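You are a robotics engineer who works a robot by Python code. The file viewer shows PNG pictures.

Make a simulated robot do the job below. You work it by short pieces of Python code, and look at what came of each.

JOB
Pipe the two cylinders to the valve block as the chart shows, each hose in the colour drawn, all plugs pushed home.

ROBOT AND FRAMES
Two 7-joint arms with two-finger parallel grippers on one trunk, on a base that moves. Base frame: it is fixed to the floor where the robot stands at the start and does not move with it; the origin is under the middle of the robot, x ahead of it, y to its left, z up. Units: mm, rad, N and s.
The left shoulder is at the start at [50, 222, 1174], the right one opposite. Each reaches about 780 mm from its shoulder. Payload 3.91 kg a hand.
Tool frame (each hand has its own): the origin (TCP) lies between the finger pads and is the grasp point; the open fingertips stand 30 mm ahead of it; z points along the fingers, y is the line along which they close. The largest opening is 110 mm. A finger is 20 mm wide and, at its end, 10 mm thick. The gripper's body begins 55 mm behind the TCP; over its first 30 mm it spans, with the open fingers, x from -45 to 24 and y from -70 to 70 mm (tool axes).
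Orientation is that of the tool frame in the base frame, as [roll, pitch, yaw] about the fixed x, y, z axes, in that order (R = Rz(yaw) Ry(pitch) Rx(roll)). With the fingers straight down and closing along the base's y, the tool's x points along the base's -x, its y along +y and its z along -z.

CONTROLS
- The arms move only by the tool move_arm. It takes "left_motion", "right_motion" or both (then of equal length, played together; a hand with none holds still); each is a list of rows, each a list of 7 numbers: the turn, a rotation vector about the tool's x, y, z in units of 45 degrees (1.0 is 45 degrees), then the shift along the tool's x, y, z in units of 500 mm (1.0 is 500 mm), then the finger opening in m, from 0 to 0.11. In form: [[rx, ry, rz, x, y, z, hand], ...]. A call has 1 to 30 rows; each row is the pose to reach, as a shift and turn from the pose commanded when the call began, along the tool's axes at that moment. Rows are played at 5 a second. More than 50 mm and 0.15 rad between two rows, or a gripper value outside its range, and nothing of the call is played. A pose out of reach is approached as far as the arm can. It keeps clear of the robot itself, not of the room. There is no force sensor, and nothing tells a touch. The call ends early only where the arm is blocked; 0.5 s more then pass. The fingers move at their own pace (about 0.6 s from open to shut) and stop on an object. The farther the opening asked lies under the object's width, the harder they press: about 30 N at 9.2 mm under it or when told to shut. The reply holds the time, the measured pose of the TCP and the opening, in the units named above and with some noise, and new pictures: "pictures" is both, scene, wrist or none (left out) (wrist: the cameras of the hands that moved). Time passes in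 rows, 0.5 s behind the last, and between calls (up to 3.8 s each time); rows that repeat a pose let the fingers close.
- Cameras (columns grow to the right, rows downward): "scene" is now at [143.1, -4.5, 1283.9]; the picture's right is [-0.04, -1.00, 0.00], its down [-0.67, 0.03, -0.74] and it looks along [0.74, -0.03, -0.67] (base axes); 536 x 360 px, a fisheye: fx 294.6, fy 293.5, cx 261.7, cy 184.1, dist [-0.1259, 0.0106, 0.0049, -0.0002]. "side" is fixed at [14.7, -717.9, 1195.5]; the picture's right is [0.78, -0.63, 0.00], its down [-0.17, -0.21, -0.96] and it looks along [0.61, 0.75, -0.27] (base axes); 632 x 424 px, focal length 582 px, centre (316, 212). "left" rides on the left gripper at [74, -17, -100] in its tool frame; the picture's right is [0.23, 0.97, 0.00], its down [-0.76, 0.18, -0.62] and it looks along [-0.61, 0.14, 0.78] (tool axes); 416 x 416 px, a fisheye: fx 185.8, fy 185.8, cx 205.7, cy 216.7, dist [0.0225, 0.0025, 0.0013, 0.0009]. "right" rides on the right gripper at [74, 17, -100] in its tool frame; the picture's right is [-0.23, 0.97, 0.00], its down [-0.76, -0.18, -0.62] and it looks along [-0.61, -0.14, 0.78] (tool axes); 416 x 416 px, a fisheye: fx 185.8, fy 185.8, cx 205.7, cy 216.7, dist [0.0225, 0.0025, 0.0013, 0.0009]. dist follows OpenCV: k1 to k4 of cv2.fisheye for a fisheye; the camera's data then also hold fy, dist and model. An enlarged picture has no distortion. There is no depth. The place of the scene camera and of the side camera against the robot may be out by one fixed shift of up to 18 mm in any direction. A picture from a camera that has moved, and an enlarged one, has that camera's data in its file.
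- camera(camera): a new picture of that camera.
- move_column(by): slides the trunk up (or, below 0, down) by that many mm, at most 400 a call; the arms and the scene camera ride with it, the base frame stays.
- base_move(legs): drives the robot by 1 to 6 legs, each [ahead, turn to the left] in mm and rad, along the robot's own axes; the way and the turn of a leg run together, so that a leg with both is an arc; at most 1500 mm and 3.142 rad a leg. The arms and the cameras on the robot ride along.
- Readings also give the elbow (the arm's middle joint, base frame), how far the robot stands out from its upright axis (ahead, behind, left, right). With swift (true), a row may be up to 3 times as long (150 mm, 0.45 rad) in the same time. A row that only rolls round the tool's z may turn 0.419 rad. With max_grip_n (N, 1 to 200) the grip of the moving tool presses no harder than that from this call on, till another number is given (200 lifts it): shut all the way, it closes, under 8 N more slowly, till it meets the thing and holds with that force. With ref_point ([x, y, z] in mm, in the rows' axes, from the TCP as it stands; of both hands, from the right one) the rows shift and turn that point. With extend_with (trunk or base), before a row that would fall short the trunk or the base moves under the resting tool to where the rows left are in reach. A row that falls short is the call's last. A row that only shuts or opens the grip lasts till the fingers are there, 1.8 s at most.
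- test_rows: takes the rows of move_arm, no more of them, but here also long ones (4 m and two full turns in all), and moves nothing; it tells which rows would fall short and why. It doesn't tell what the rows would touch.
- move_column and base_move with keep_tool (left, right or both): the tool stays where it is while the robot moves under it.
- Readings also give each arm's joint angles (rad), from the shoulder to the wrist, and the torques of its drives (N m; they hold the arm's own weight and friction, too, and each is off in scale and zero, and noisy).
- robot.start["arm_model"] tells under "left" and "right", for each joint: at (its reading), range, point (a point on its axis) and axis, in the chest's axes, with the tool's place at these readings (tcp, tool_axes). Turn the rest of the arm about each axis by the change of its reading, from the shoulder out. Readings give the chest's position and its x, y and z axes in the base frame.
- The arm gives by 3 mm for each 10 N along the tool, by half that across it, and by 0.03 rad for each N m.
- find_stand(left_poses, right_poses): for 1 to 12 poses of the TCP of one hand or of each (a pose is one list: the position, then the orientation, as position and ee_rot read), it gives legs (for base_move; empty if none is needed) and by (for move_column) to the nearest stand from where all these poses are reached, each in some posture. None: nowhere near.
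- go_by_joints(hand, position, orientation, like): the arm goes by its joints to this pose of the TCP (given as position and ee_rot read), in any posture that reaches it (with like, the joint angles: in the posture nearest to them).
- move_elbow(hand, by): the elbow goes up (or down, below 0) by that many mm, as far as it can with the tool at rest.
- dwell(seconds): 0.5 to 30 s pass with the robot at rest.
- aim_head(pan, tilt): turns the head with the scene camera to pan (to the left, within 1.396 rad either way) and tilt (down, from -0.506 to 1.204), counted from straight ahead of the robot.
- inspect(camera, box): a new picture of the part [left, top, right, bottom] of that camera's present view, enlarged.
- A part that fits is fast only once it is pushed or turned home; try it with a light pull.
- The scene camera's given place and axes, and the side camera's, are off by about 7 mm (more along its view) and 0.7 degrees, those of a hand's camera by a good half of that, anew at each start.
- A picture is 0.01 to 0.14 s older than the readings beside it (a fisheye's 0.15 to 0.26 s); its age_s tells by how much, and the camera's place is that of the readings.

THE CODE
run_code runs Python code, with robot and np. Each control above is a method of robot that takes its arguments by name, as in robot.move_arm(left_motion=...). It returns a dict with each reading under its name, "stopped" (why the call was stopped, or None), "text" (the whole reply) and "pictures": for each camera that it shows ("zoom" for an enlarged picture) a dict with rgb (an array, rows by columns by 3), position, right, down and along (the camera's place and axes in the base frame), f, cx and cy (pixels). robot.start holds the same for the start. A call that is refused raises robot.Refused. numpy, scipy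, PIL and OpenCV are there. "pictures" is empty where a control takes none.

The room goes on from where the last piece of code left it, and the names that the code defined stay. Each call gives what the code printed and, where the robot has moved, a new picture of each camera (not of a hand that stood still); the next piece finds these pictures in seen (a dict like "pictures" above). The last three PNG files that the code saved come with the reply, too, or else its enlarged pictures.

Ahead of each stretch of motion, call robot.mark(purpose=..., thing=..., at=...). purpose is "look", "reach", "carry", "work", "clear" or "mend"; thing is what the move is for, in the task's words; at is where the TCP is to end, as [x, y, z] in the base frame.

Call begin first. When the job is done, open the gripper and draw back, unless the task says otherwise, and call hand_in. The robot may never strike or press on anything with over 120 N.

Request:
begin()

```text
The code runs in /workdir/runs/start0.
time: 0.0
left_position: [536.8, 139.1, 1287.5]
left_ee_rot: [-3.141, 0.0, -3.141]
left_grip_width: 110.1
left_joint angles: [2.203, 0.084, -1.881, 0.483, 2.093, -2.011, 0.419]
left_joint torques: [13.59, 0.39, 2.08, -2.11, -0.1, 0.47, 0.04]
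left_elbow: [293.5, 227.0, 1345.4]
right_position: [320.6, -119.3, 1197.5]
right_ee_rot: [3.14, 0.0, 3.141]
right_grip_width: 110.1
right_joint angles: [1.862, 0.599, -1.126, 1.963, -1.072, 2.011, -1.607]
right_joint torques: [10.07, -0.86, 4.91, -2.1, 0.04, -0.03, 0.03]
right_elbow: [296.6, -376.1, 1253.4]
trunk travel left (down, up): [-416.0, 66.0]
robot x, y, heading: [0.3, 0.1, 0.002]
stands out: [581.0, 293.0, 296.0, 443.0]
chest position: [-1.4, 0.2, 1175.1]
chest axes: [[1.0, 0.0, 0.0], [0.0, 1.0, 0.0], [0.0, 0.0, 1.0]]
head pan, tilt: [-0.044, 0.731]
at 0 s; pictures: scene, right, left, side
```

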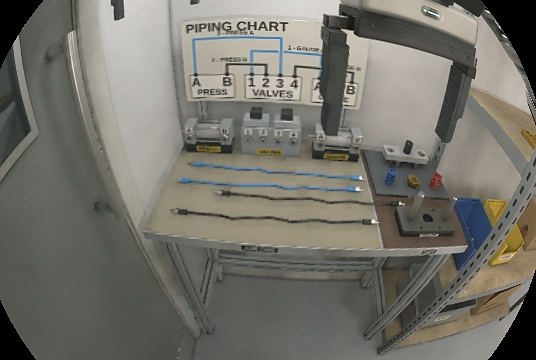

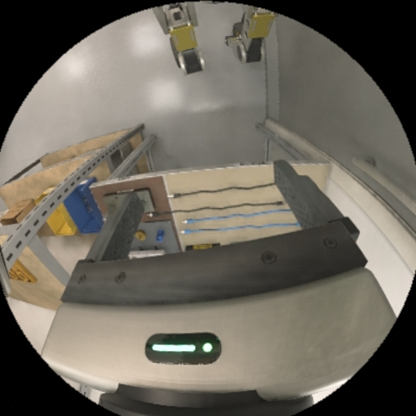

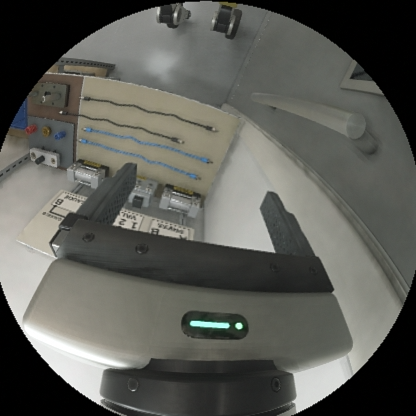

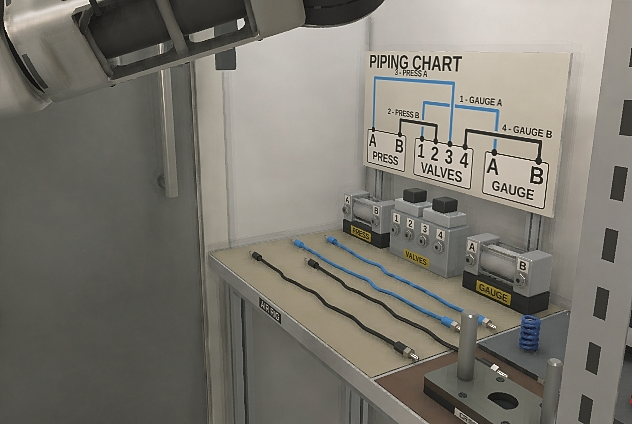

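```python
import numpy as np, cv2
from PIL import Image
print(robot.start.keys())
print(robot.start['arm_model'])
for k,v in robot.start['pictures'].items():
    print(k,{a:(b if a!='rgb' else b.shape) for a,b in v.items()})
a=robot.inspect(camera='side',box=[350,40,590,230])
b=robot.inspect(camera='side',box=[330,170,570,330])
c=robot.inspect(camera='scene',box=[160,90,400,250])
print(a['pictures']['zoom']['rgb'].shape, {k:v for k,v in a['pictures']['zoom'].items() if k!='rgb'})
```

```text
dict_keys(['stopped', 'text', 'time', 'left_position', 'left_ee_rot', 'left_grip_width', 'left_joint angles', 'left_joint torques', 'left_elbow', 'right_position', 'right_ee_rot', 'right_grip_width', 'right_joint angles', 'right_joint torques', 'right_elbow', 'trunk travel left (down, up)', 'robot x, y, heading', 'stands out', 'chest position', 'chest axes', 'head pan, tilt', 'pictures', 'arm_model'])
{'left': {'at': [2.20208, 0.08343, -1.88164, 0.48398, 2.0923, -2.0101, 0.41888], 'range': [[-1.15192, 2.96706], [-0.40143, 2.56563], [-2.56563, 2.56563], [0.03491, 2.51327], [-2.86234, 2.86234], [-2.00713, 2.00713], [-3.00197, 3.00197]], 'point': [[50.0, 157.8, 0.0], [50.0, 222.2, 0.0], [121.8, 229.7, 52.5], [294.3, 228.1, 171.0], [373.6, 211.8, 219.4], [535.3, 139.8, 303.1], [535.5, 139.8, 248.1]], 'axis': [[0.0, -1.0, 0.0], [-0.5901, 0.0, 0.8073], [-0.8045, -0.0834, -0.5881], [0.5413, 0.3048, -0.7837], [-0.8259, 0.3676, -0.4275], [-0.4064, -0.9137, -0.0004], [-0.0024, 0.0006, 1.0]], 'slides': [False, False, False, False, False, False, False], 'tcp': [535.8, 139.7, 113.1], 'tool_axes': [[-1.0, -0.0004, -0.0024], [-0.0004, 1.0, -0.0006], [0.0024, -0.0006, -1.0]]}, 'right': {'at': [1.86209, 0.599, -1.12574, 1.96315, -1.07233, 2.00992, -1.6078], 'range': [[-1.15192, 2.96706], [-0.40143,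 2.56563], [-2.56563, 2.56563], [0.03491, 2.51327], [-2.86234, 2.86234], [-2.00713, 2.00713], [-3.00197, 3.00197]], 'point': [[50.0, -157.8, 0.0], [50.0, -222.2, 0.0], [120.6, -272.6, 21.2], [292.7, -375.1, 81.8], [313.2, -296.5, 129.6], [319.8, -119.4, 213.0], [319.8, -119.4, 158.0]], 'axis': [[0.0, -1.0, 0.0], [0.2872, 0.0, -0.9579], [0.7911, -0.5638, 0.2372], [-0.4918, -0.3556, 0.7948], [0.0337, 0.9043, 0.4255], [-0.9993, 0.0373, -0.0002], [0.0002, 0.0003, -1.0]], 'slides': [False, False, False, False, False, False, False], 'tcp': [319.8, -119.3, 23.0], 'tool_axes': [[-1.0, 0.0002, -0.0002], [0.0002, 1.0, 0.0003], [0.0002, 0.0003, -1.0]]}}
scene {'position': array([ 143.1,   -4.5, 1283.9]), 'right': array([-0.0436, -0.999 ,  0.    ]), 'down': array([-0.667 ,  0.0291, -0.7445]), 'along': array([ 0.7438, -0.0325, -0.6676]), 'f': 294.6, 'cx': 261.7, 'cy': 184.1, 'fy': 293.5, 'dist': array([-0.1259,  0.0106,  0.0049, -0.0002]), 'model': 'fisheye', 'age_s': 0.215, 'rgb': (360, 536, 3)}
right {'position': array([ 246.5, -102.5, 1299.3]), 'right': array([ 2.274e-01,  9.738e-01, -8.000e-04]), 'down': array([ 0.7615, -0.1774,  0.6235]), 'along': array([ 0.607 , -0.1424, -0.7819]), 'f': 185.8, 'cx': 205.7, 'cy': 216.7, 'fy': 185.8, 'dist': array([0.0225, 0.0025, 0.0013, 0.0009]), 'model': 'fisheye', 'age_s': 0.218, 'rgb': (416, 416, 3)}
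left {'position': array([ 462.2,  123.4, 1386.5]), 'right': array([-0.2279,  0.9737, -0.0017]), 'down': array([0.759 , 0.1787, 0.626 ]), 'along': array([ 0.6098,  0.1412, -0.7798]), 'f': 185.8, 'cx': 205.7, 'cy': 216.7, 'fy': 185.8, 'dist': array([0.0225, 0.0025, 0.0013, 0.0009]), 'model': 'fisheye', 'age_s': 0.207, 'rgb': (416, 416, 3)}
side {'position': array([  14.7, -717.9, 1195.5]), 'right': array([ 0.7752, -0.6318,  0.    ]), 'down': array([-0.1678, -0.2059, -0.9641]), 'along': array([ 0.6091,  0.7473, -0.2656]), 'f': 582.5, 'cx': 316.0, 'cy': 212.0, 'age_s': 0.126, 'rgb': (424, 632, 3)}
(424, 632, 3) {'position': array([  14.7, -717.9, 1195.5]), 'right': array([ 0.7752, -0.6318,  0.    ]), 'down': array([-0.1678, -0.2059, -0.9641]), 'along': array([ 0.6091,  0.7473, -0.2656]), 'f': 1299.8, 'cx': -27.7, 'cy': 383.8, 'age_s': 0.126}
at 0 s; pictures: 002_zoom.png, 003_zoom.png, 004_zoom.png
```

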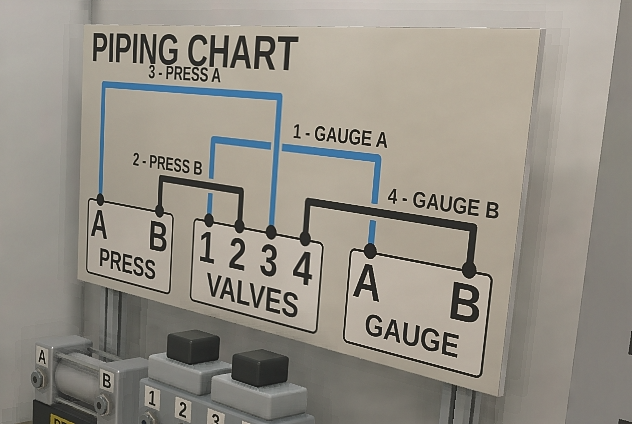

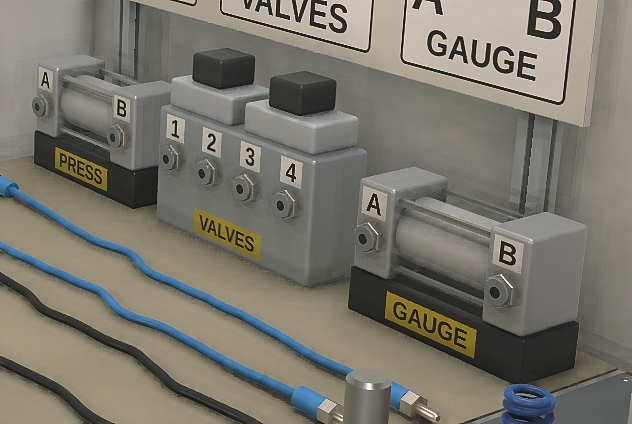

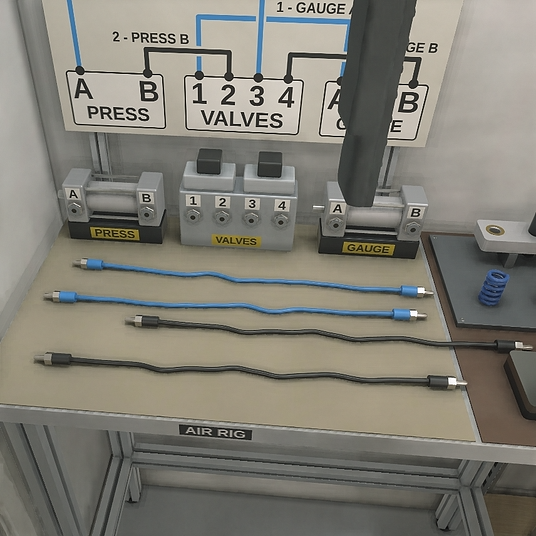

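```python
def ray(p,u,v):
    if p.get('model')=='fisheye':
        K=np.array([[p['f'],0,p['cx']],[0,p.get('fy',p['f']),p['cy']],[0,0,1.]])
        x=(u-p['cx'])/p['f']; y=(v-p['cy'])/p.get('fy',p['f'])
        td=np.hypot(x,y); th=td; k=p['dist']
        for _ in range(30):
            fv=th*(1+k[0]*th**2+k[1]*th**4+k[2]*th**6+k[3]*th**8)-td
            df=1+3*k[0]*th**2+5*k[1]*th**4+7*k[2]*th**6+9*k[3]*th**8
            th-=fv/df
        s=np.sin(th)/td if td>1e-9 else 1
        d=x*s*p['right']+y*s*p['down']+np.cos(th)*p['along']
    else:
        d=(u-p['cx'])/p['f']*p['right']+(v-p['cy'])/p['f']*p['down']+p['along']
    return np.array(p['position'],float), d/np.linalg.norm(d)
def proj(p,X):
    d=np.array(X,float)-p['position']; x,y,z=d@p['right'],d@p['down'],d@p['along']
    if p.get('model')=='fisheye':
        r=np.hypot(x,y); th=np.arctan2(r,z); k=p['dist']
        td=th*(1+k[0]*th**2+k[1]*th**4+k[2]*th**6+k[3]*th**8)
        return np.array([p['cx']+p['f']*td*x/r, p['cy']+p.get('fy',p['f'])*td*y/r])
    return np.array([p['cx']+p['f']*x/z,p['cy']+p['f']*y/z])
def tri(rays):
    A=np.zeros((3,3));b=np.zeros(3)
    for o,d in rays:
        M=np.eye(3)-np.outer(d,d);A+=M;b+=M@o
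    X=np.linalg.solve(A,b)
    return X,[float(np.linalg.norm((np.eye(3)-np.outer(d,d))@(X-o))) for o,d in rays]
def onplane(r,ax,val):
    o,d=r; return o+d*(val-o[ax])/d[ax]
def zoom(cam,box):
    return robot.inspect(camera=cam,box=[int(round(b)) for b in box])['pictures']['zoom']
def save(img,name,s=1):
    im=Image.fromarray(img['rgb'] if isinstance(img,dict) else img)
    if s!=1: im=im.resize((int(im.width*s),int(im.height*s)),Image.BICUBIC)
    im.save(name)
np.set_printoptions(precision=1,suppress=True,linewidth=150)
Z={}
Z['sc_l']=zoom('scene',[170,105,260,195])
Z['sc_m']=zoom('scene',[230,100,320,190])
Z['sc_r']=zoom('scene',[305,105,395,195])
for k in Z: save(Z[k],k+'.png',1.5)
```

```text
at 0 s; pictures: sc_l.png, sc_m.png, sc_r.png
```

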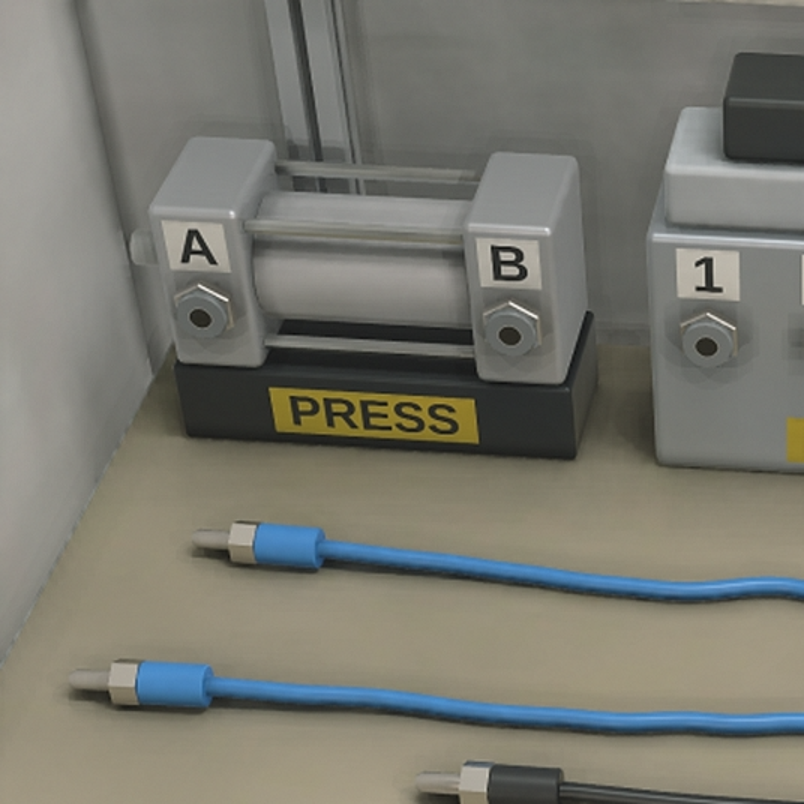

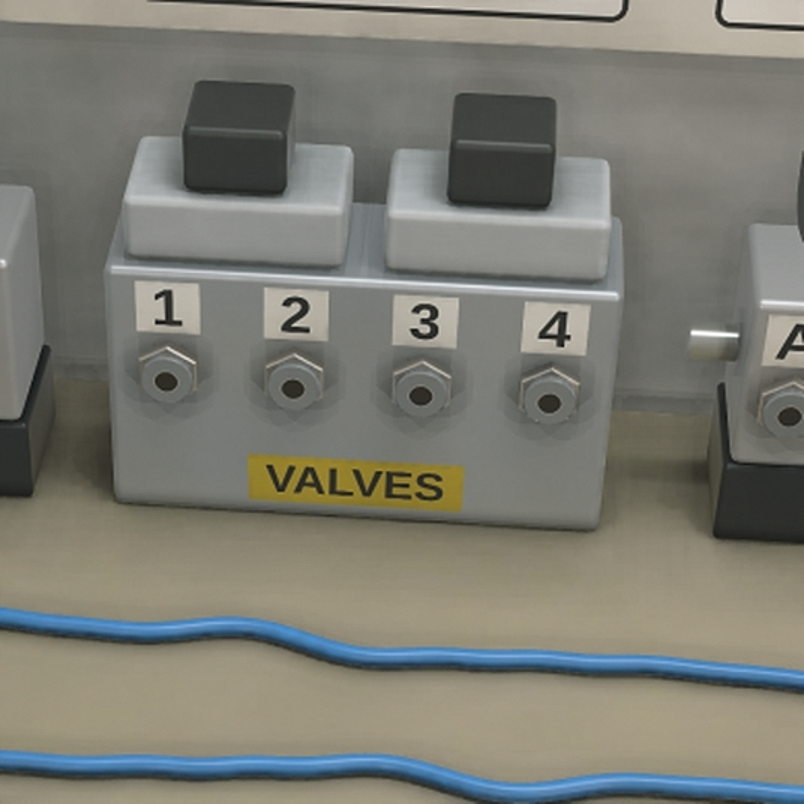

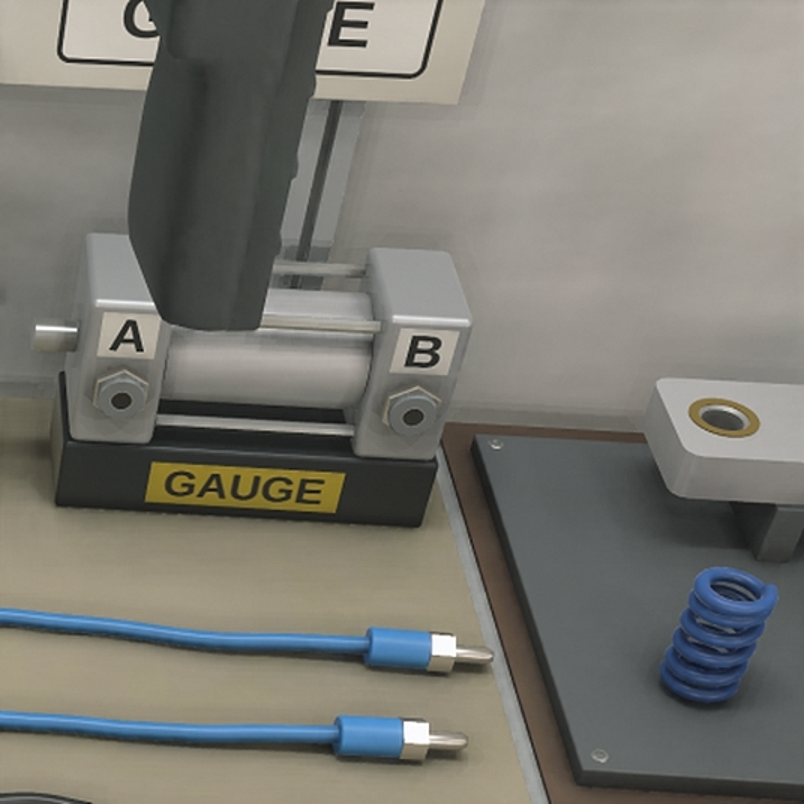

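```python
Z['si_l']=zoom('side',[330,180,450,260])
Z['si_r']=zoom('side',[445,225,565,305])
Z['si_p']=zoom('side',[380,290,530,390])
for k in ['si_l','si_r','si_p']: save(Z[k],k+'.png',1.5)
```

```text
at 0 s; pictures: si_l.png, si_r.png, si_p.png
```

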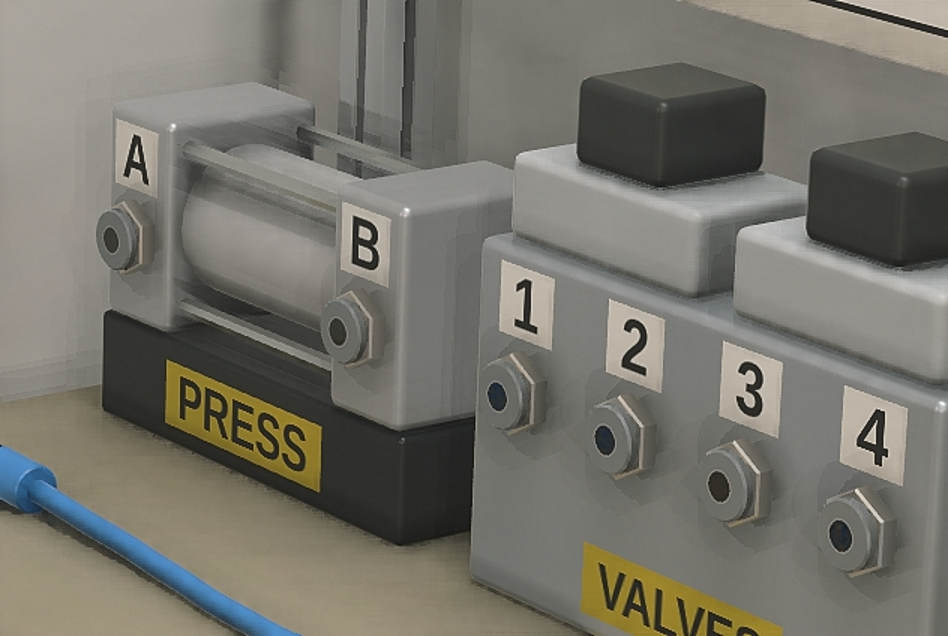

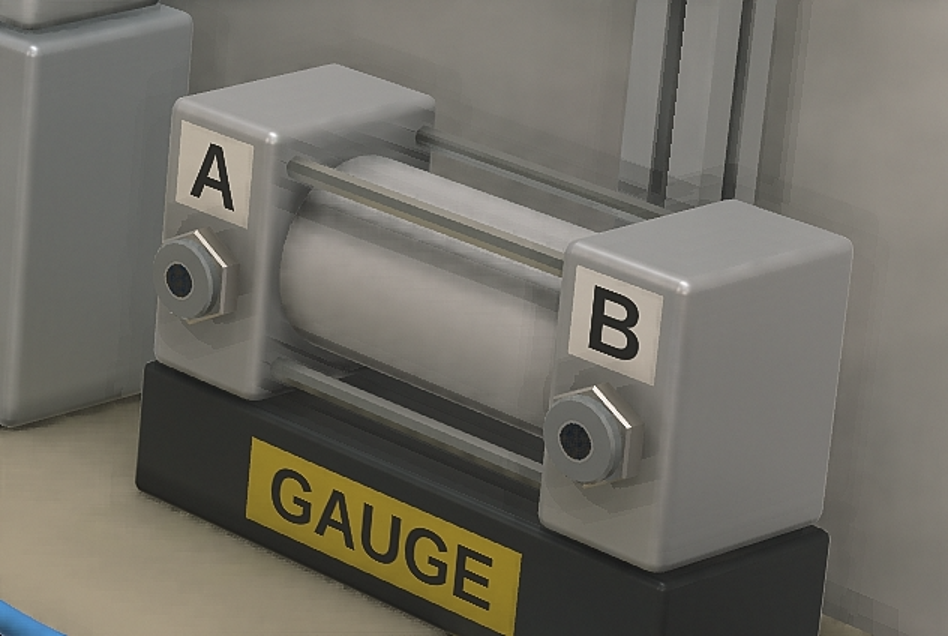

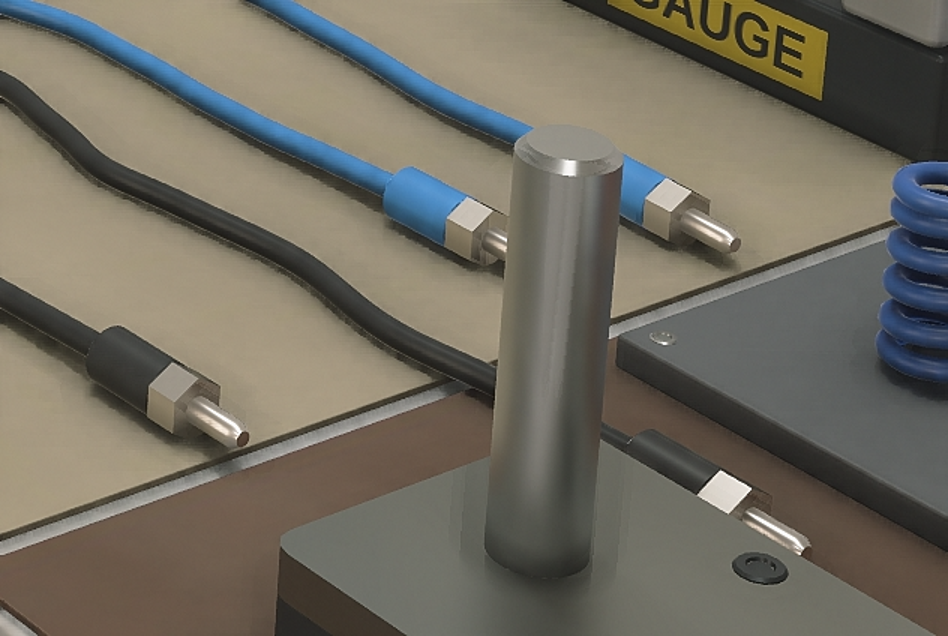

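```python
Z['si_pl']=zoom('side',[235,215,355,295])
Z['sc_pl']=zoom('scene',[160,150,250,240])
Z['sc_pr']=zoom('scene',[330,160,420,250])
for k in ['si_pl','sc_pl','sc_pr']: save(Z[k],k+'.png',1.5)
```

```text
at 0 s; pictures: si_pl.png, sc_pl.png, sc_pr.png
```

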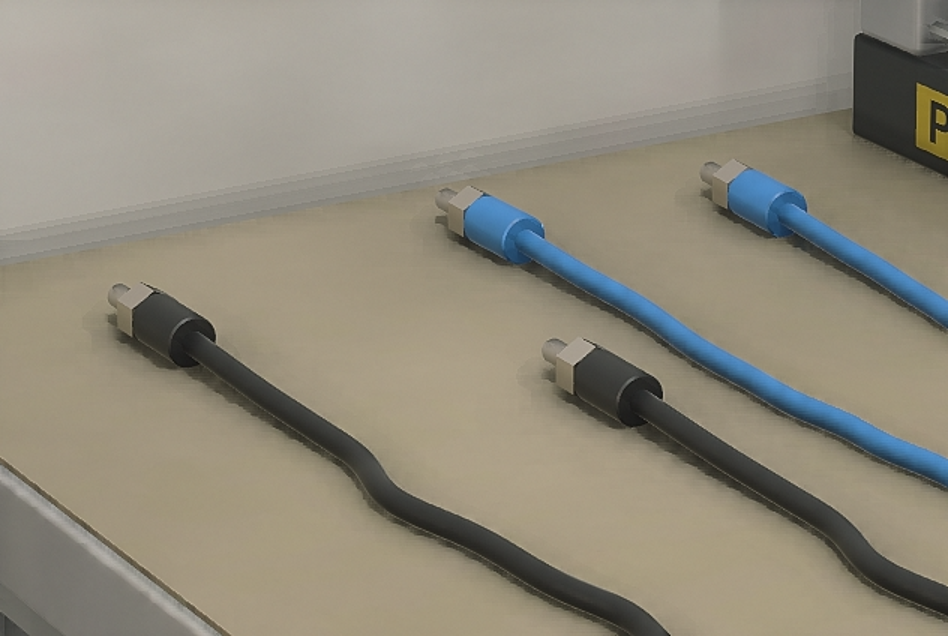

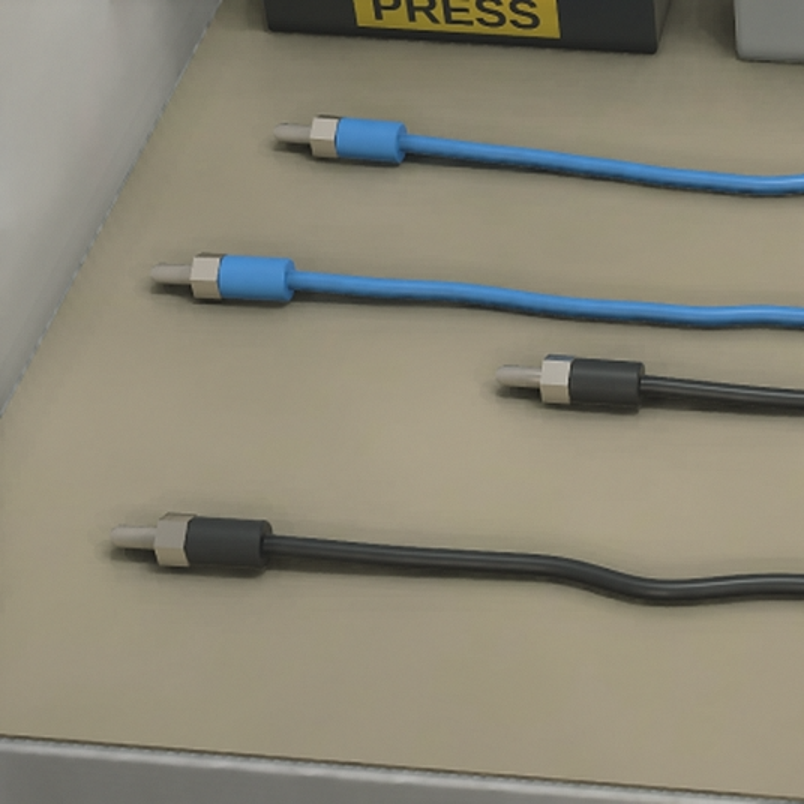

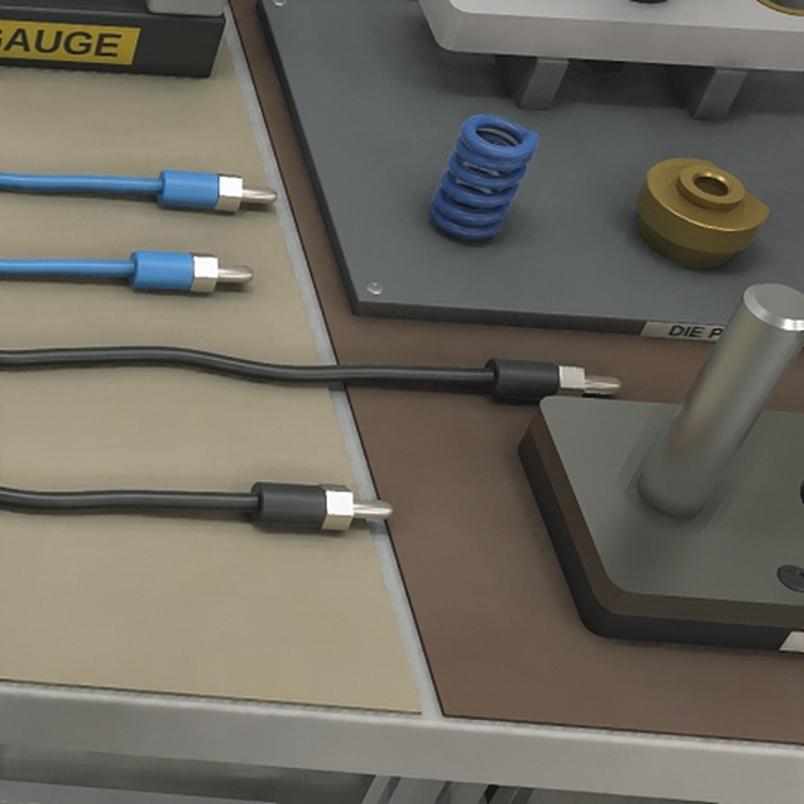

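```python
def R15(k,u,v,s=1.5): return ray(Z[k],(u+.5)/s-.5,(v+.5)/s-.5)
obs={
'PA':[('sc_l',201,317),('si_l',111,239)],
'PB':[('sc_l',510,335),('si_l',337,331)],
'1':[('sc_m',166,381),('si_l',497,396),('sc_l',706,346)],
'2':[('sc_m',293,388),('si_l',604,439)],
'3':[('sc_m',420,395),('si_l',719,485)],
'4':[('sc_m',549,403),('si_l',840,536)],
'GA':[('sc_r',121,400),('si_r',179,279)],
'GB':[('sc_r',411,417),('si_r',575,440)],
'b1L_back':[('sc_pl',403,143),('si_pl',787,214)],
'b2L_back':[('sc_pl',291,281),('si_pl',524,241)],
'k1L_back':[('sc_pl',641,385),('si_pl',641,403)],
'k2L_back':[('sc_pl',267,546),('si_pl',193,342)],
'b1R_tip':[('sc_pr',277,197),('si_p',735,244)],
'k1R_tip':[('sc_pr',621,386),('si_p',808,552)],
'k2R_tip':[('sc_pr',392,511),('si_p',243,438)],
}
P0={}
for k,o in obs.items():
    X,e=tri([R15(*a) for a in o]);P0[k]=X;print(k,X,np.round(e,1))
Z['l1']=zoom('left',[60,150,140,230]);Z['l2']=zoom('left',[140,150,220,230]);Z['l3']=zoom('left',[140,100,220,180])
for k in ['l1','l2','l3']: save(Z[k],k+'.png',2)
```

```text
PA [803.1 160.6 871.1] [4.7 4.7]
PB [790.9  63.  869.9] [4.9 4.9]
1 [782.9   2.1 867.5] [3.3 6.7 3.4]
2 [778.9 -36.7 868.6] [5.1 5.1]
3 [774.5 -75.  868.1] [5.2 5.2]
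4 [ 769.5 -113.7  867.4] [5.2 5.2]
GA [ 760.5 -185.3  866.9] [5.4 5.4]
GB [ 748.5 -283.7  865.4] [5.7 5.7]
b1L_back [744.8 123.1 822.9] [4.5 4.5]
b2L_back [679.7 148.3 823.4] [4.2 4.2]
k1L_back [633.4  45.3 821.5] [4.1 4.1]
k2L_back [574.5 139.3 823.8] [3.7 3.7]
b1R_tip [ 676.  -300.7  818.1] [5.4 5.4]
k1R_tip [ 578.6 -382.8  817.4] [5.3 5.3]
k2R_tip [ 528.4 -287.3  818.2] [4.7 4.7]
at 0 s; pictures: l1.png, l2.png, l3.png
```

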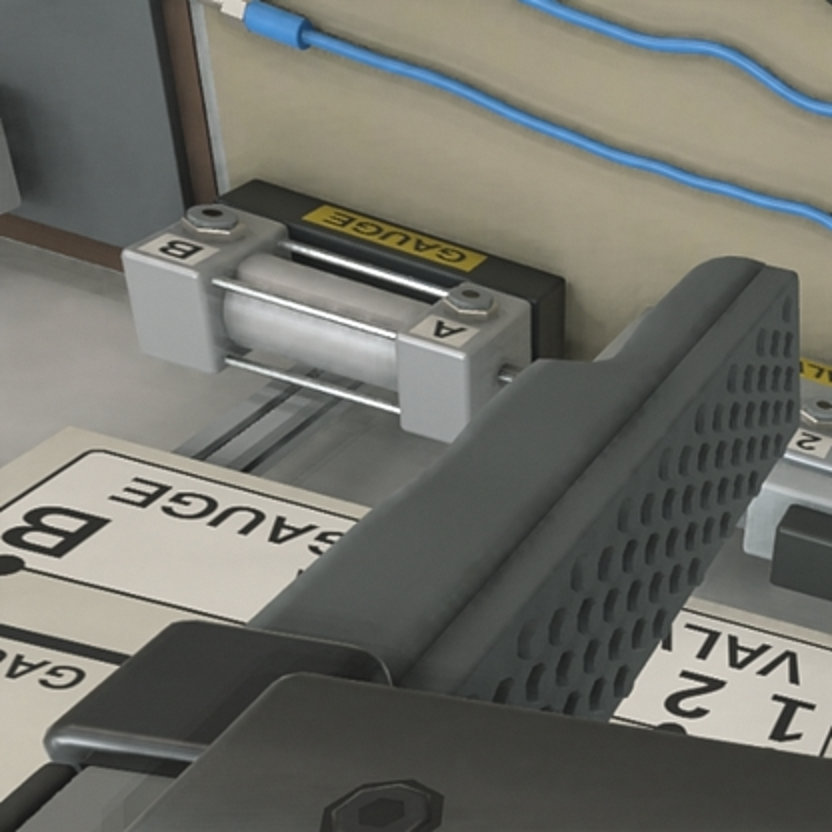

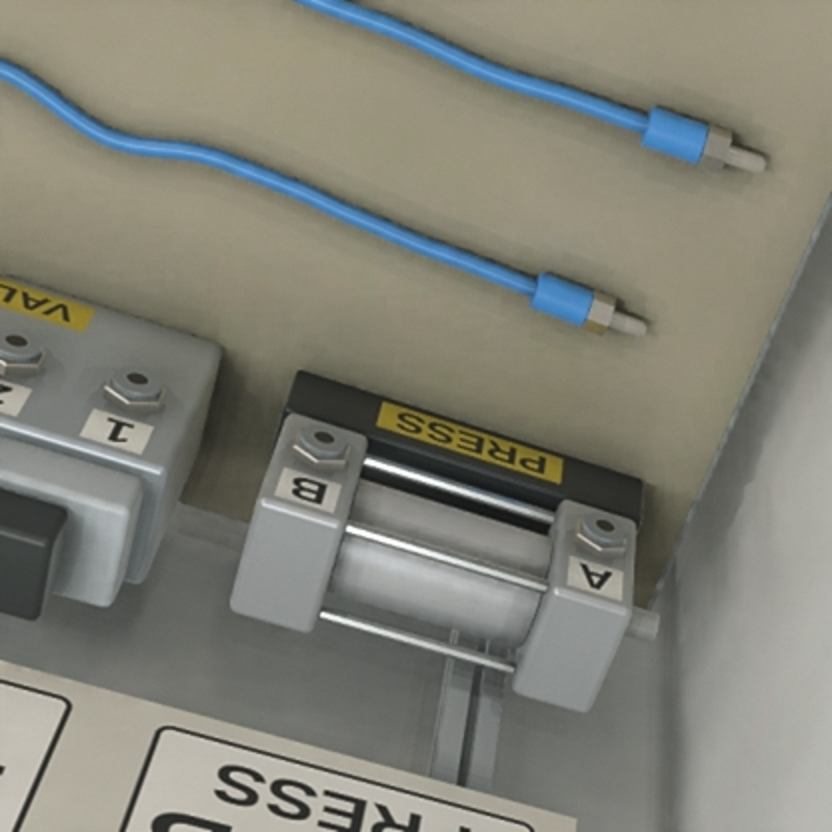

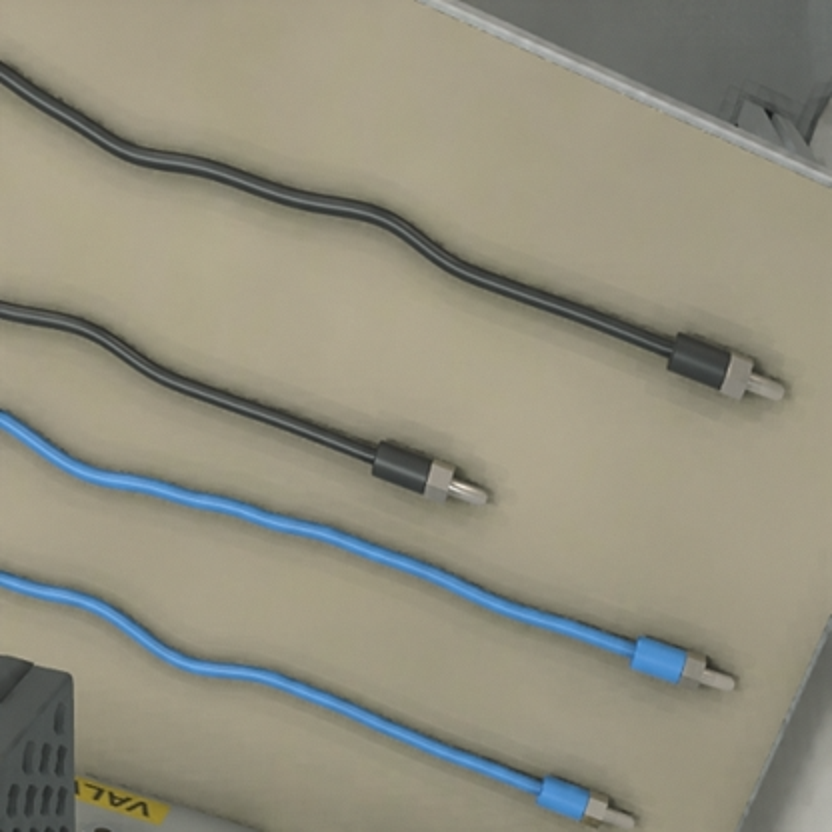

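```python
Z['l4']=zoom('left',[65,80,145,160]);Z['r1']=zoom('right',[140,175,220,255]);Z['r2']=zoom('right',[215,165,295,245])
for k in ['l4','r1','r2']: save(Z[k],k+'.png',2)
```

```text
at 0 s; pictures: l4.png, r1.png, r2.png
```

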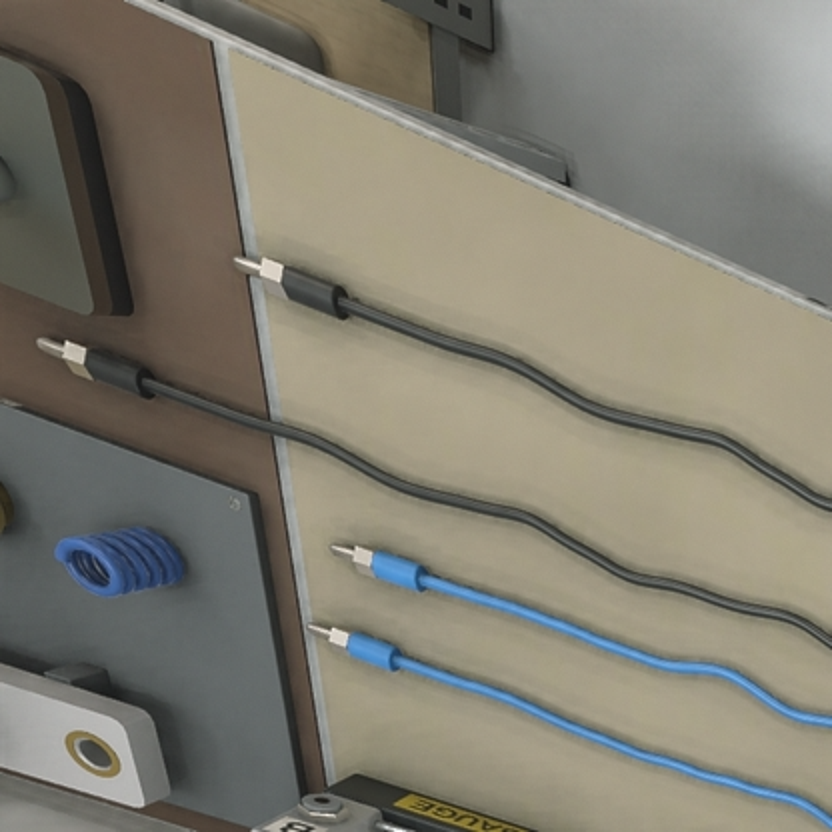

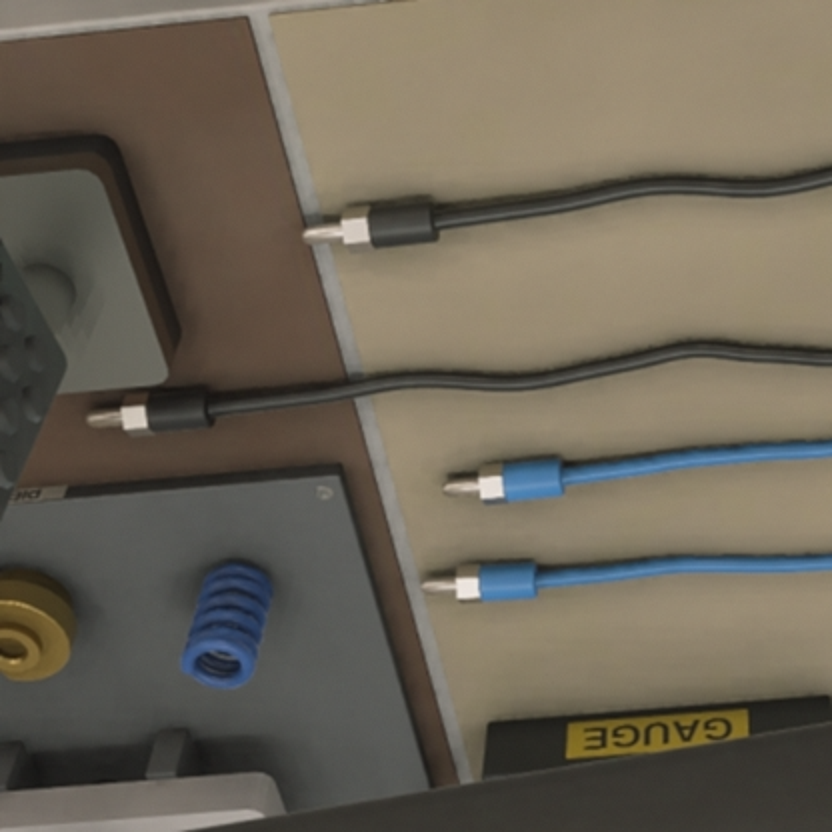

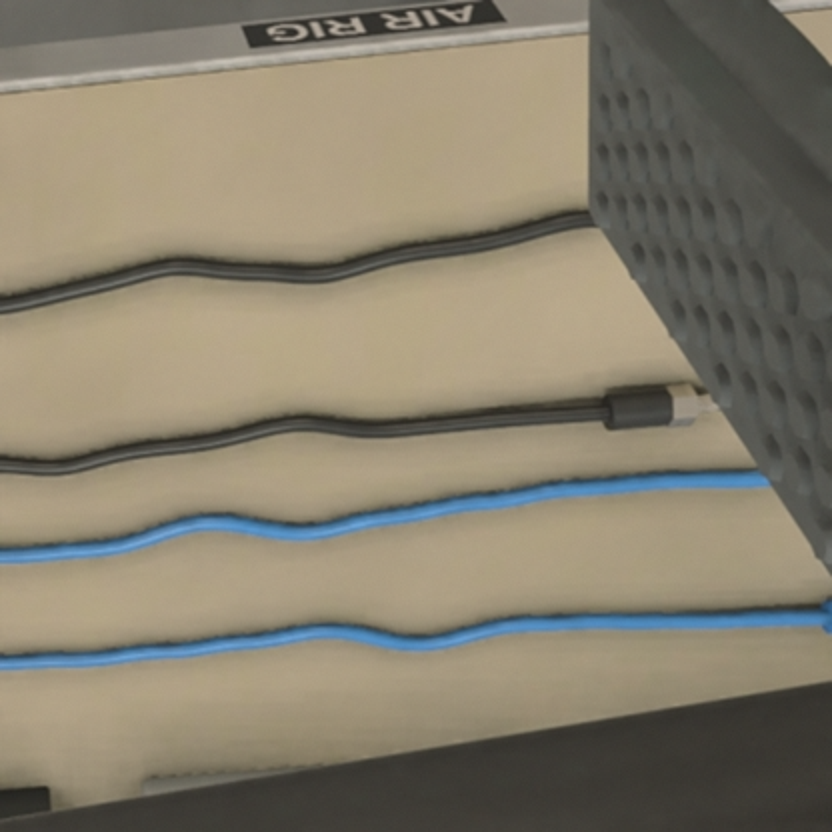

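```python
S0=robot.start['pictures']
save(S0['scene'],'s.png',2.5);save(S0['left'],'l.png',2.5);save(S0['side'],'si.png',2)
```

```text
at 0 s; pictures: s.png, l.png, si.png
```

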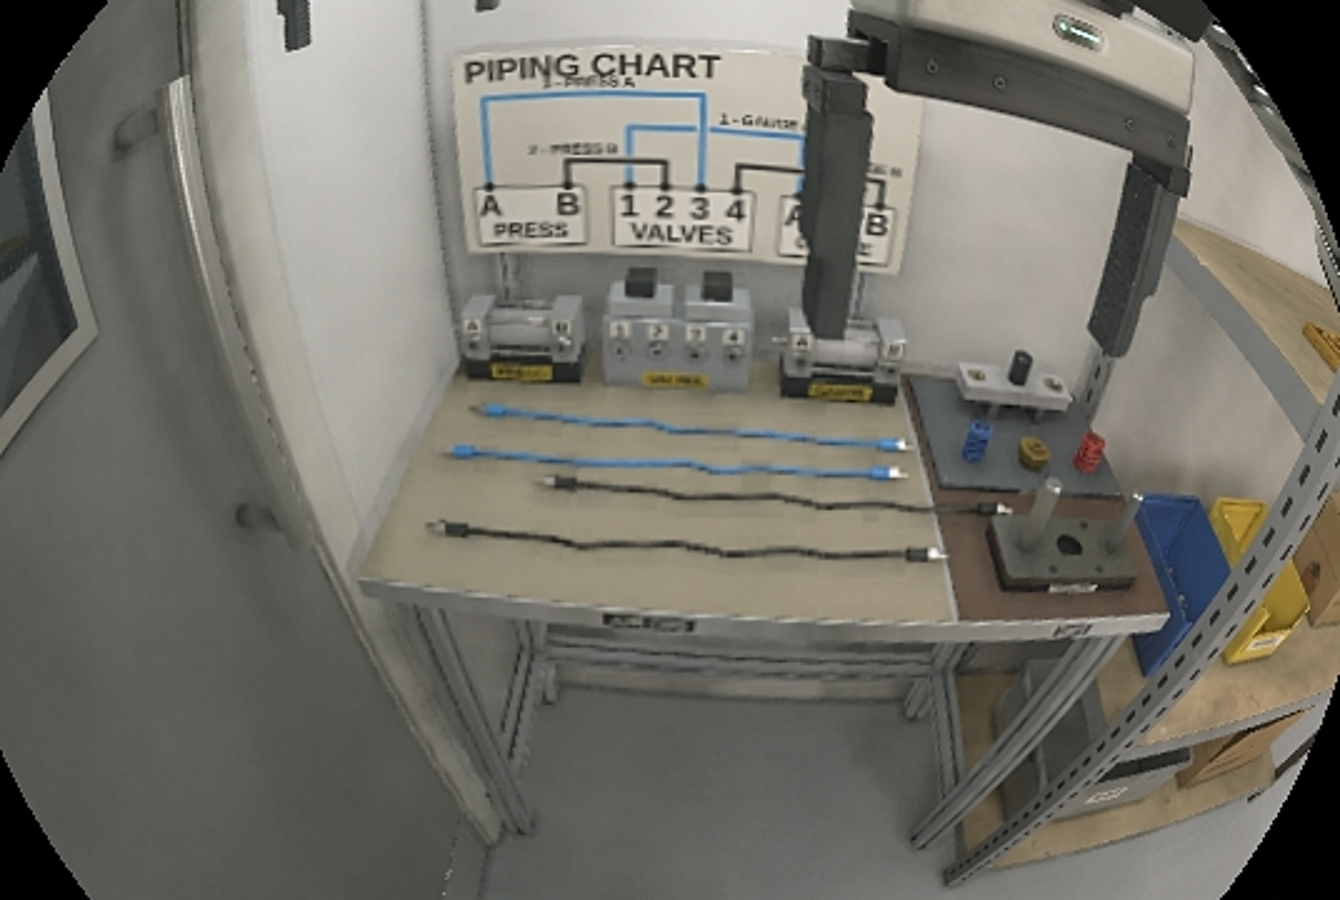

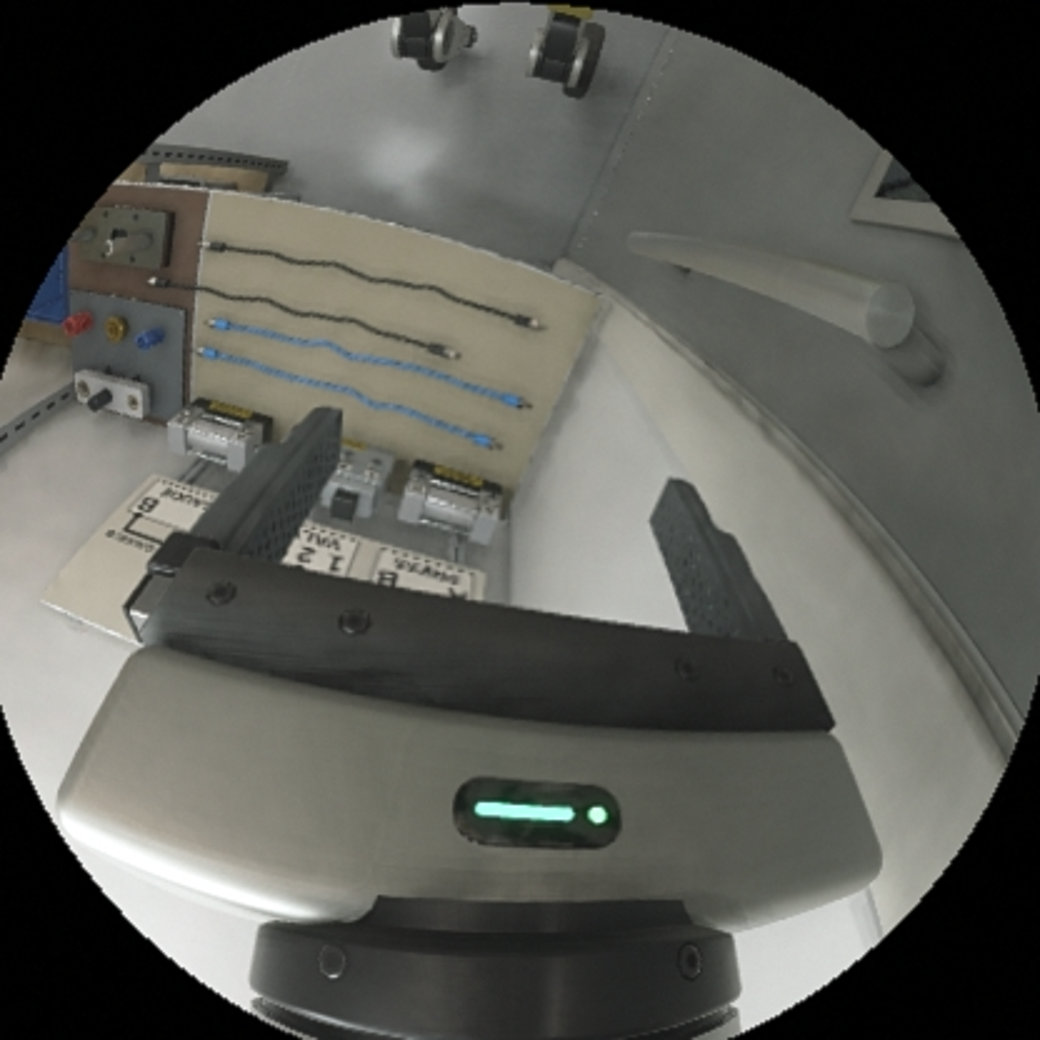

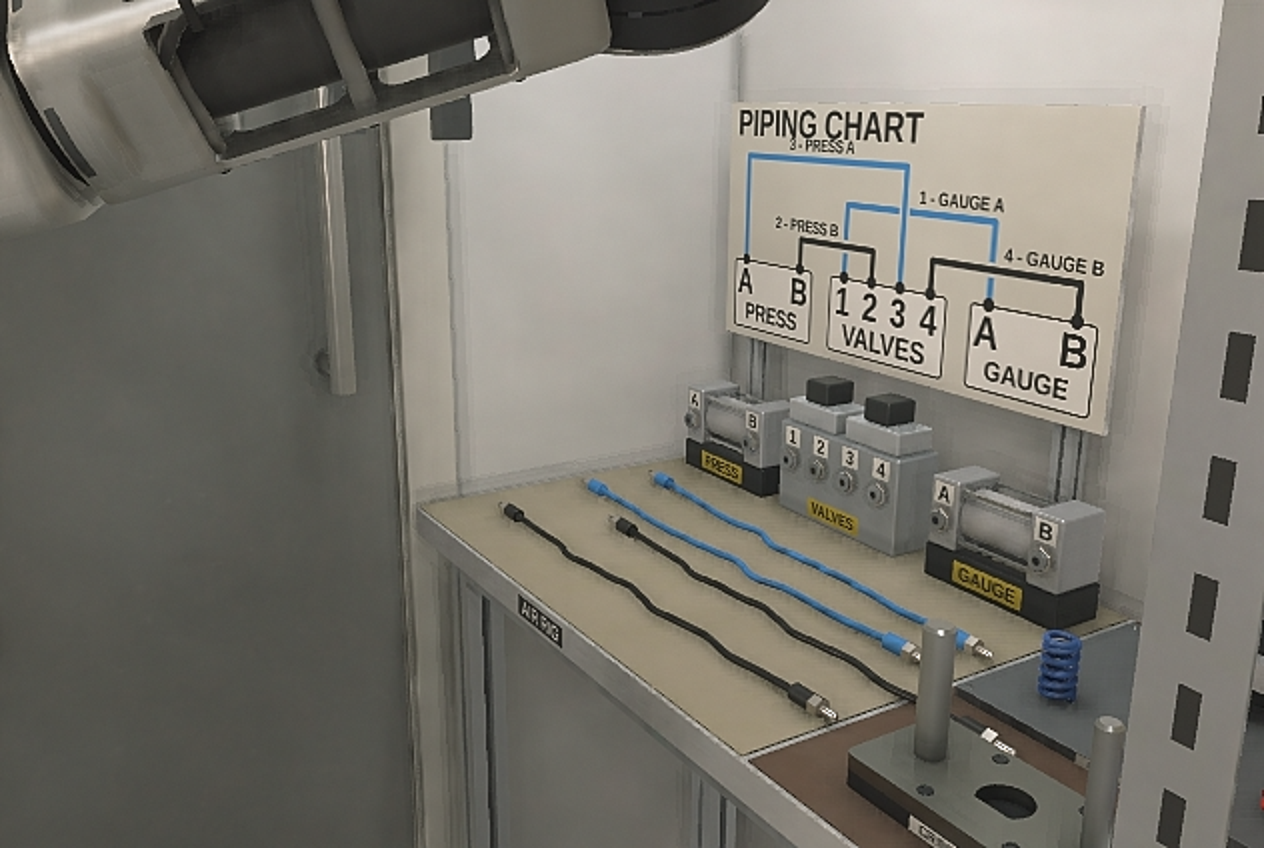

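```python
from scipy.spatial.transform import Rotation as Ro
from scipy.optimize import least_squares
Z['S']=S0['scene'];Z['L']=S0['left'];Z['SI']=S0['side']
CAM={k:('scene' if k.startswith('sc') or k=='S' else 'side' if k.startswith('si') or k=='SI' else 'left' if k[0] in 'lL' else 'right') for k in Z}
SC={k:(1.5 if k[:2] in('sc','si') else 2) for k in Z};SC['S']=2.5;SC['L']=2.5;SC['SI']=2
obs['PA']+=[('l2',605,526)];obs['PB']+=[('l2',323,438)];obs['1']+=[('l2',137,379)];obs['2']+=[('l2',16,341),('l1',823,405)]
obs['GA']+=[('l1',470,294)];obs['GB']+=[('l1',211,213),('l4',322,802)]
obs['b1L_back']+=[('l2',535,287),('l3',541,787)];obs['b2L_back']+=[('l2',646,124),('l3',634,649)]
obs['k1L_back']+=[('l3',375,455),('r2',608,411)];obs['k2L_back']+=[('l3',671,350)]
obs['b1R_tip']+=[('l4',308,627),('r1',423,586),('sc_r',493,656)];obs['k1R_tip']+=[('l4',38,343),('r1',87,420)];obs['k2R_tip']+=[('l4',235,262),('r1',303,237)]
obs['b2R_tip']=[('sc_pr',253,274),('l4',332,548),('r1',444,488),('sc_r',467,742)]
obs['b1L_tip']=[('sc_pl',274,132),('l2',647,328),('l3',636,823),('sc_l',193,540)]
obs['b2L_tip']=[('sc_pl',150,272),('l2',766,163),('l3',735,684),('sc_l',70,679)]
obs['k1L_tip']=[('sc_pl',497,375),('l3',489,498)]
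obs['k2L_tip']=[('sc_pl',111,536),('l3',785,393)]
obs['b1R_back']=[('sc_pr',162,188),('l4',396,660),('r1',536,579),('l1',305,36)]
obs['b2R_back']=[('sc_pr',133,270),('l4',421,579),('r1',562,475)]
obs['k1R_back']=[('sc_pr',492,377),('l4',148,385),('r1',209,406)]
obs['k2R_back']=[('sc_pr',256,502),('l4',342,304),('r1',435,220)]
obs['screw']=[('sc_pr',375,288),('l4',234,503),('r1',325,492),('si_p',662,338),('sc_r',599,755)]
obs['matFR']=[('sc_pr',421,712),('l4',230,48),('r1',271,15)]
obs['Plab_TL']=[('sc_l',270,387),('si_l',166,361),('l2',563,483)]
obs['Plab_BR']=[('sc_l',479,444),('si_l',320,492),('l2',383,401)]
obs['Glab_TL']=[('sc_r',150,462),('si_r',253,437),('l1',470,271),('r1',749,736)]
obs['Glab_BR']=[('sc_r',337,513),('l1',318,206),('r1',566,723)]
def corr(p,c,E=None):
    E=ERR if E is None else E
    e=E[c];A=np.array([p['right'],p['down'],p['along']]).T
    u,_,vt=np.linalg.svd(A);A=u@vt
    B=A@Ro.from_rotvec(e[3:]).as_matrix()
    q=dict(p);q['position']=np.array(p['position'])+A@e[:3]+(E['shift'] if c in('scene','side') else 0)
    q['right'],q['down'],q['along']=B.T
    return q
cams=['scene','side','left','right']
ERR={c:np.zeros(6) for c in cams};ERR['shift']=np.zeros(3)
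def px(k,u,v): s=SC[k];return np.array([(u+.5)/s-.5,(v+.5)/s-.5])
def RY(k,u,v): return ray(corr(Z[k],CAM[k]),*px(k,u,v))
def T(*o):
    X,e=tri([RY(*a) for a in o]);return X,np.round(e,1)
def BA(obs,verbose=True):
    names=list(obs);X0=[T(*obs[n])[0] for n in names]
    def un(x):
        E={c:x[6*i:6*i+6]*np.array([1,1,1,.001,.001,.001]) for i,c in enumerate(cams)};E['shift']=x[24:27];return E
    def f(x):
        E=un(x);C={k:corr(Z[k],CAM[k],E) for k in {o[0] for n in names for o in obs[n]}};r=[]
        for i,n in enumerate(names):
            for k,u,v in obs[n]: r+=list((proj(C[k],x[27+3*i:30+3*i])-px(k,u,v))/1.0)
        for i,c in enumerate(cams):
            s=1 if i<2 else .55
            r+=list(x[6*i:6*i+3]/(np.array([3.5,3.5,5])*s))+list(x[6*i+3:6*i+6]/(7*s))
        r+=list(x[24:27]/8)
        return np.array(r)
    x=np.r_[np.zeros(27),np.ravel(X0)]
    s=least_squares(f,x,loss='soft_l1')
    E=un(s.x);P={n:s.x[27+3*i:30+3*i] for i,n in enumerate(names)}
    if verbose:
        print(s.x[:24].reshape(4,6),s.x[24:27],'rms',np.sqrt(np.mean(s.fun**2)))
    return E,P
ERR,P=BA(obs)
for n in P: print(n,P[n],T(*obs[n])[1])
```

```text
[[-0.9  0.3 -4.8  4.9  0.7 -9.3]
 [ 0.3  1.3  0.5 -4.4 -3.3 -2.7]
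 [-0.6  0.2 -5.3  8.7 -1.7 -1.1]
 [ 0.7 -0.   5.  -0.2  1.3  8.4]] [-10.6   3.7  -1.8] rms 0.5236756190320265
PA [795.5 169.  865. ] [0.1 0.1 0. ]
PB [782.9  70.1 864.7] [0.1 0.2 0.2]
1 [775.4   8.1 864.4] [0.1 0.  0.1 0.1]
2 [770.3 -30.8 864.5] [0.1 0.  0.2 0.2]
3 [765.8 -69.5 864.4] [0. 0.]
4 [ 760.7 -108.5  864. ] [0.1 0.1]
GA [ 751.5 -180.7  864.3] [0.1 0.1 0.2]
GB [ 738.9 -279.9  864. ] [0.5 0.1 0.6 0.4]
b1L_back [736.4 130.3 816.7] [0.2 0.3 0.  0.4]
b2L_back [671.2 155.5 816.7] [0.1 0.1 0.3 0.2]
k1L_back [623.9  50.5 816. ] [0.4 0.3 0.4 0.2]
k2L_back [565.4 146.  816.7] [0.4 0.3 0.6]
b1R_tip [ 666.8 -297.3  816.3] [0.5 0.1 0.1 0.5 0.1]
k1R_tip [ 568.5 -380.6  816.7] [0.4 0.2 0.1 0.3]
k2R_tip [ 518.1 -285.4  816.2] [0.3 0.2 0.2 0.3]
b2R_tip [ 625.6 -275.6  815.9] [0.4 0.3 0.1 0.1]
b1L_tip [742.7 171.5 816.6] [0.5 0.2 0.4 0.5]
b2L_tip [675.  196.9 817.6] [0.4 0.2 0.2 0.3]
k1L_tip [628.7  91.6 816.7] [0.3 0.3]
k2L_tip [570.2 187.5 816.4] [0.1 0.1]
b1R_back [ 674.2 -257.3  815.2] [0.4 0.2 0.4 0.2]
b2R_back [ 629.8 -234.7  815.6] [0.2 0.3 0.2]
k1R_back [ 574.5 -340.3  814.9] [0.4 0.3 0.4]
k2R_back [ 523.  -244.5  815.7] [0.3 0.1 0.3]
screw [ 615.5 -314.7  818. ] [0.2 0.3 0.3 0.3 0.4]
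matFR [ 449.2 -270.2  809.8] [0.2 0.2 0. ]
Plab_TL [801.2 152.6 833.8] [0.6 0.1 0.6]
Plab_BR [792.7  84.6 816.4] [0.3 0.3 0.1]
Glab_TL [ 757.5 -197.1  833.2] [0.8 0.8 0.2 1.5]
Glab_BR [ 749.  -266.9  815.8] [1.  1.2 0.3]
at 0 s; pictures: none, as the robot has not moved
```

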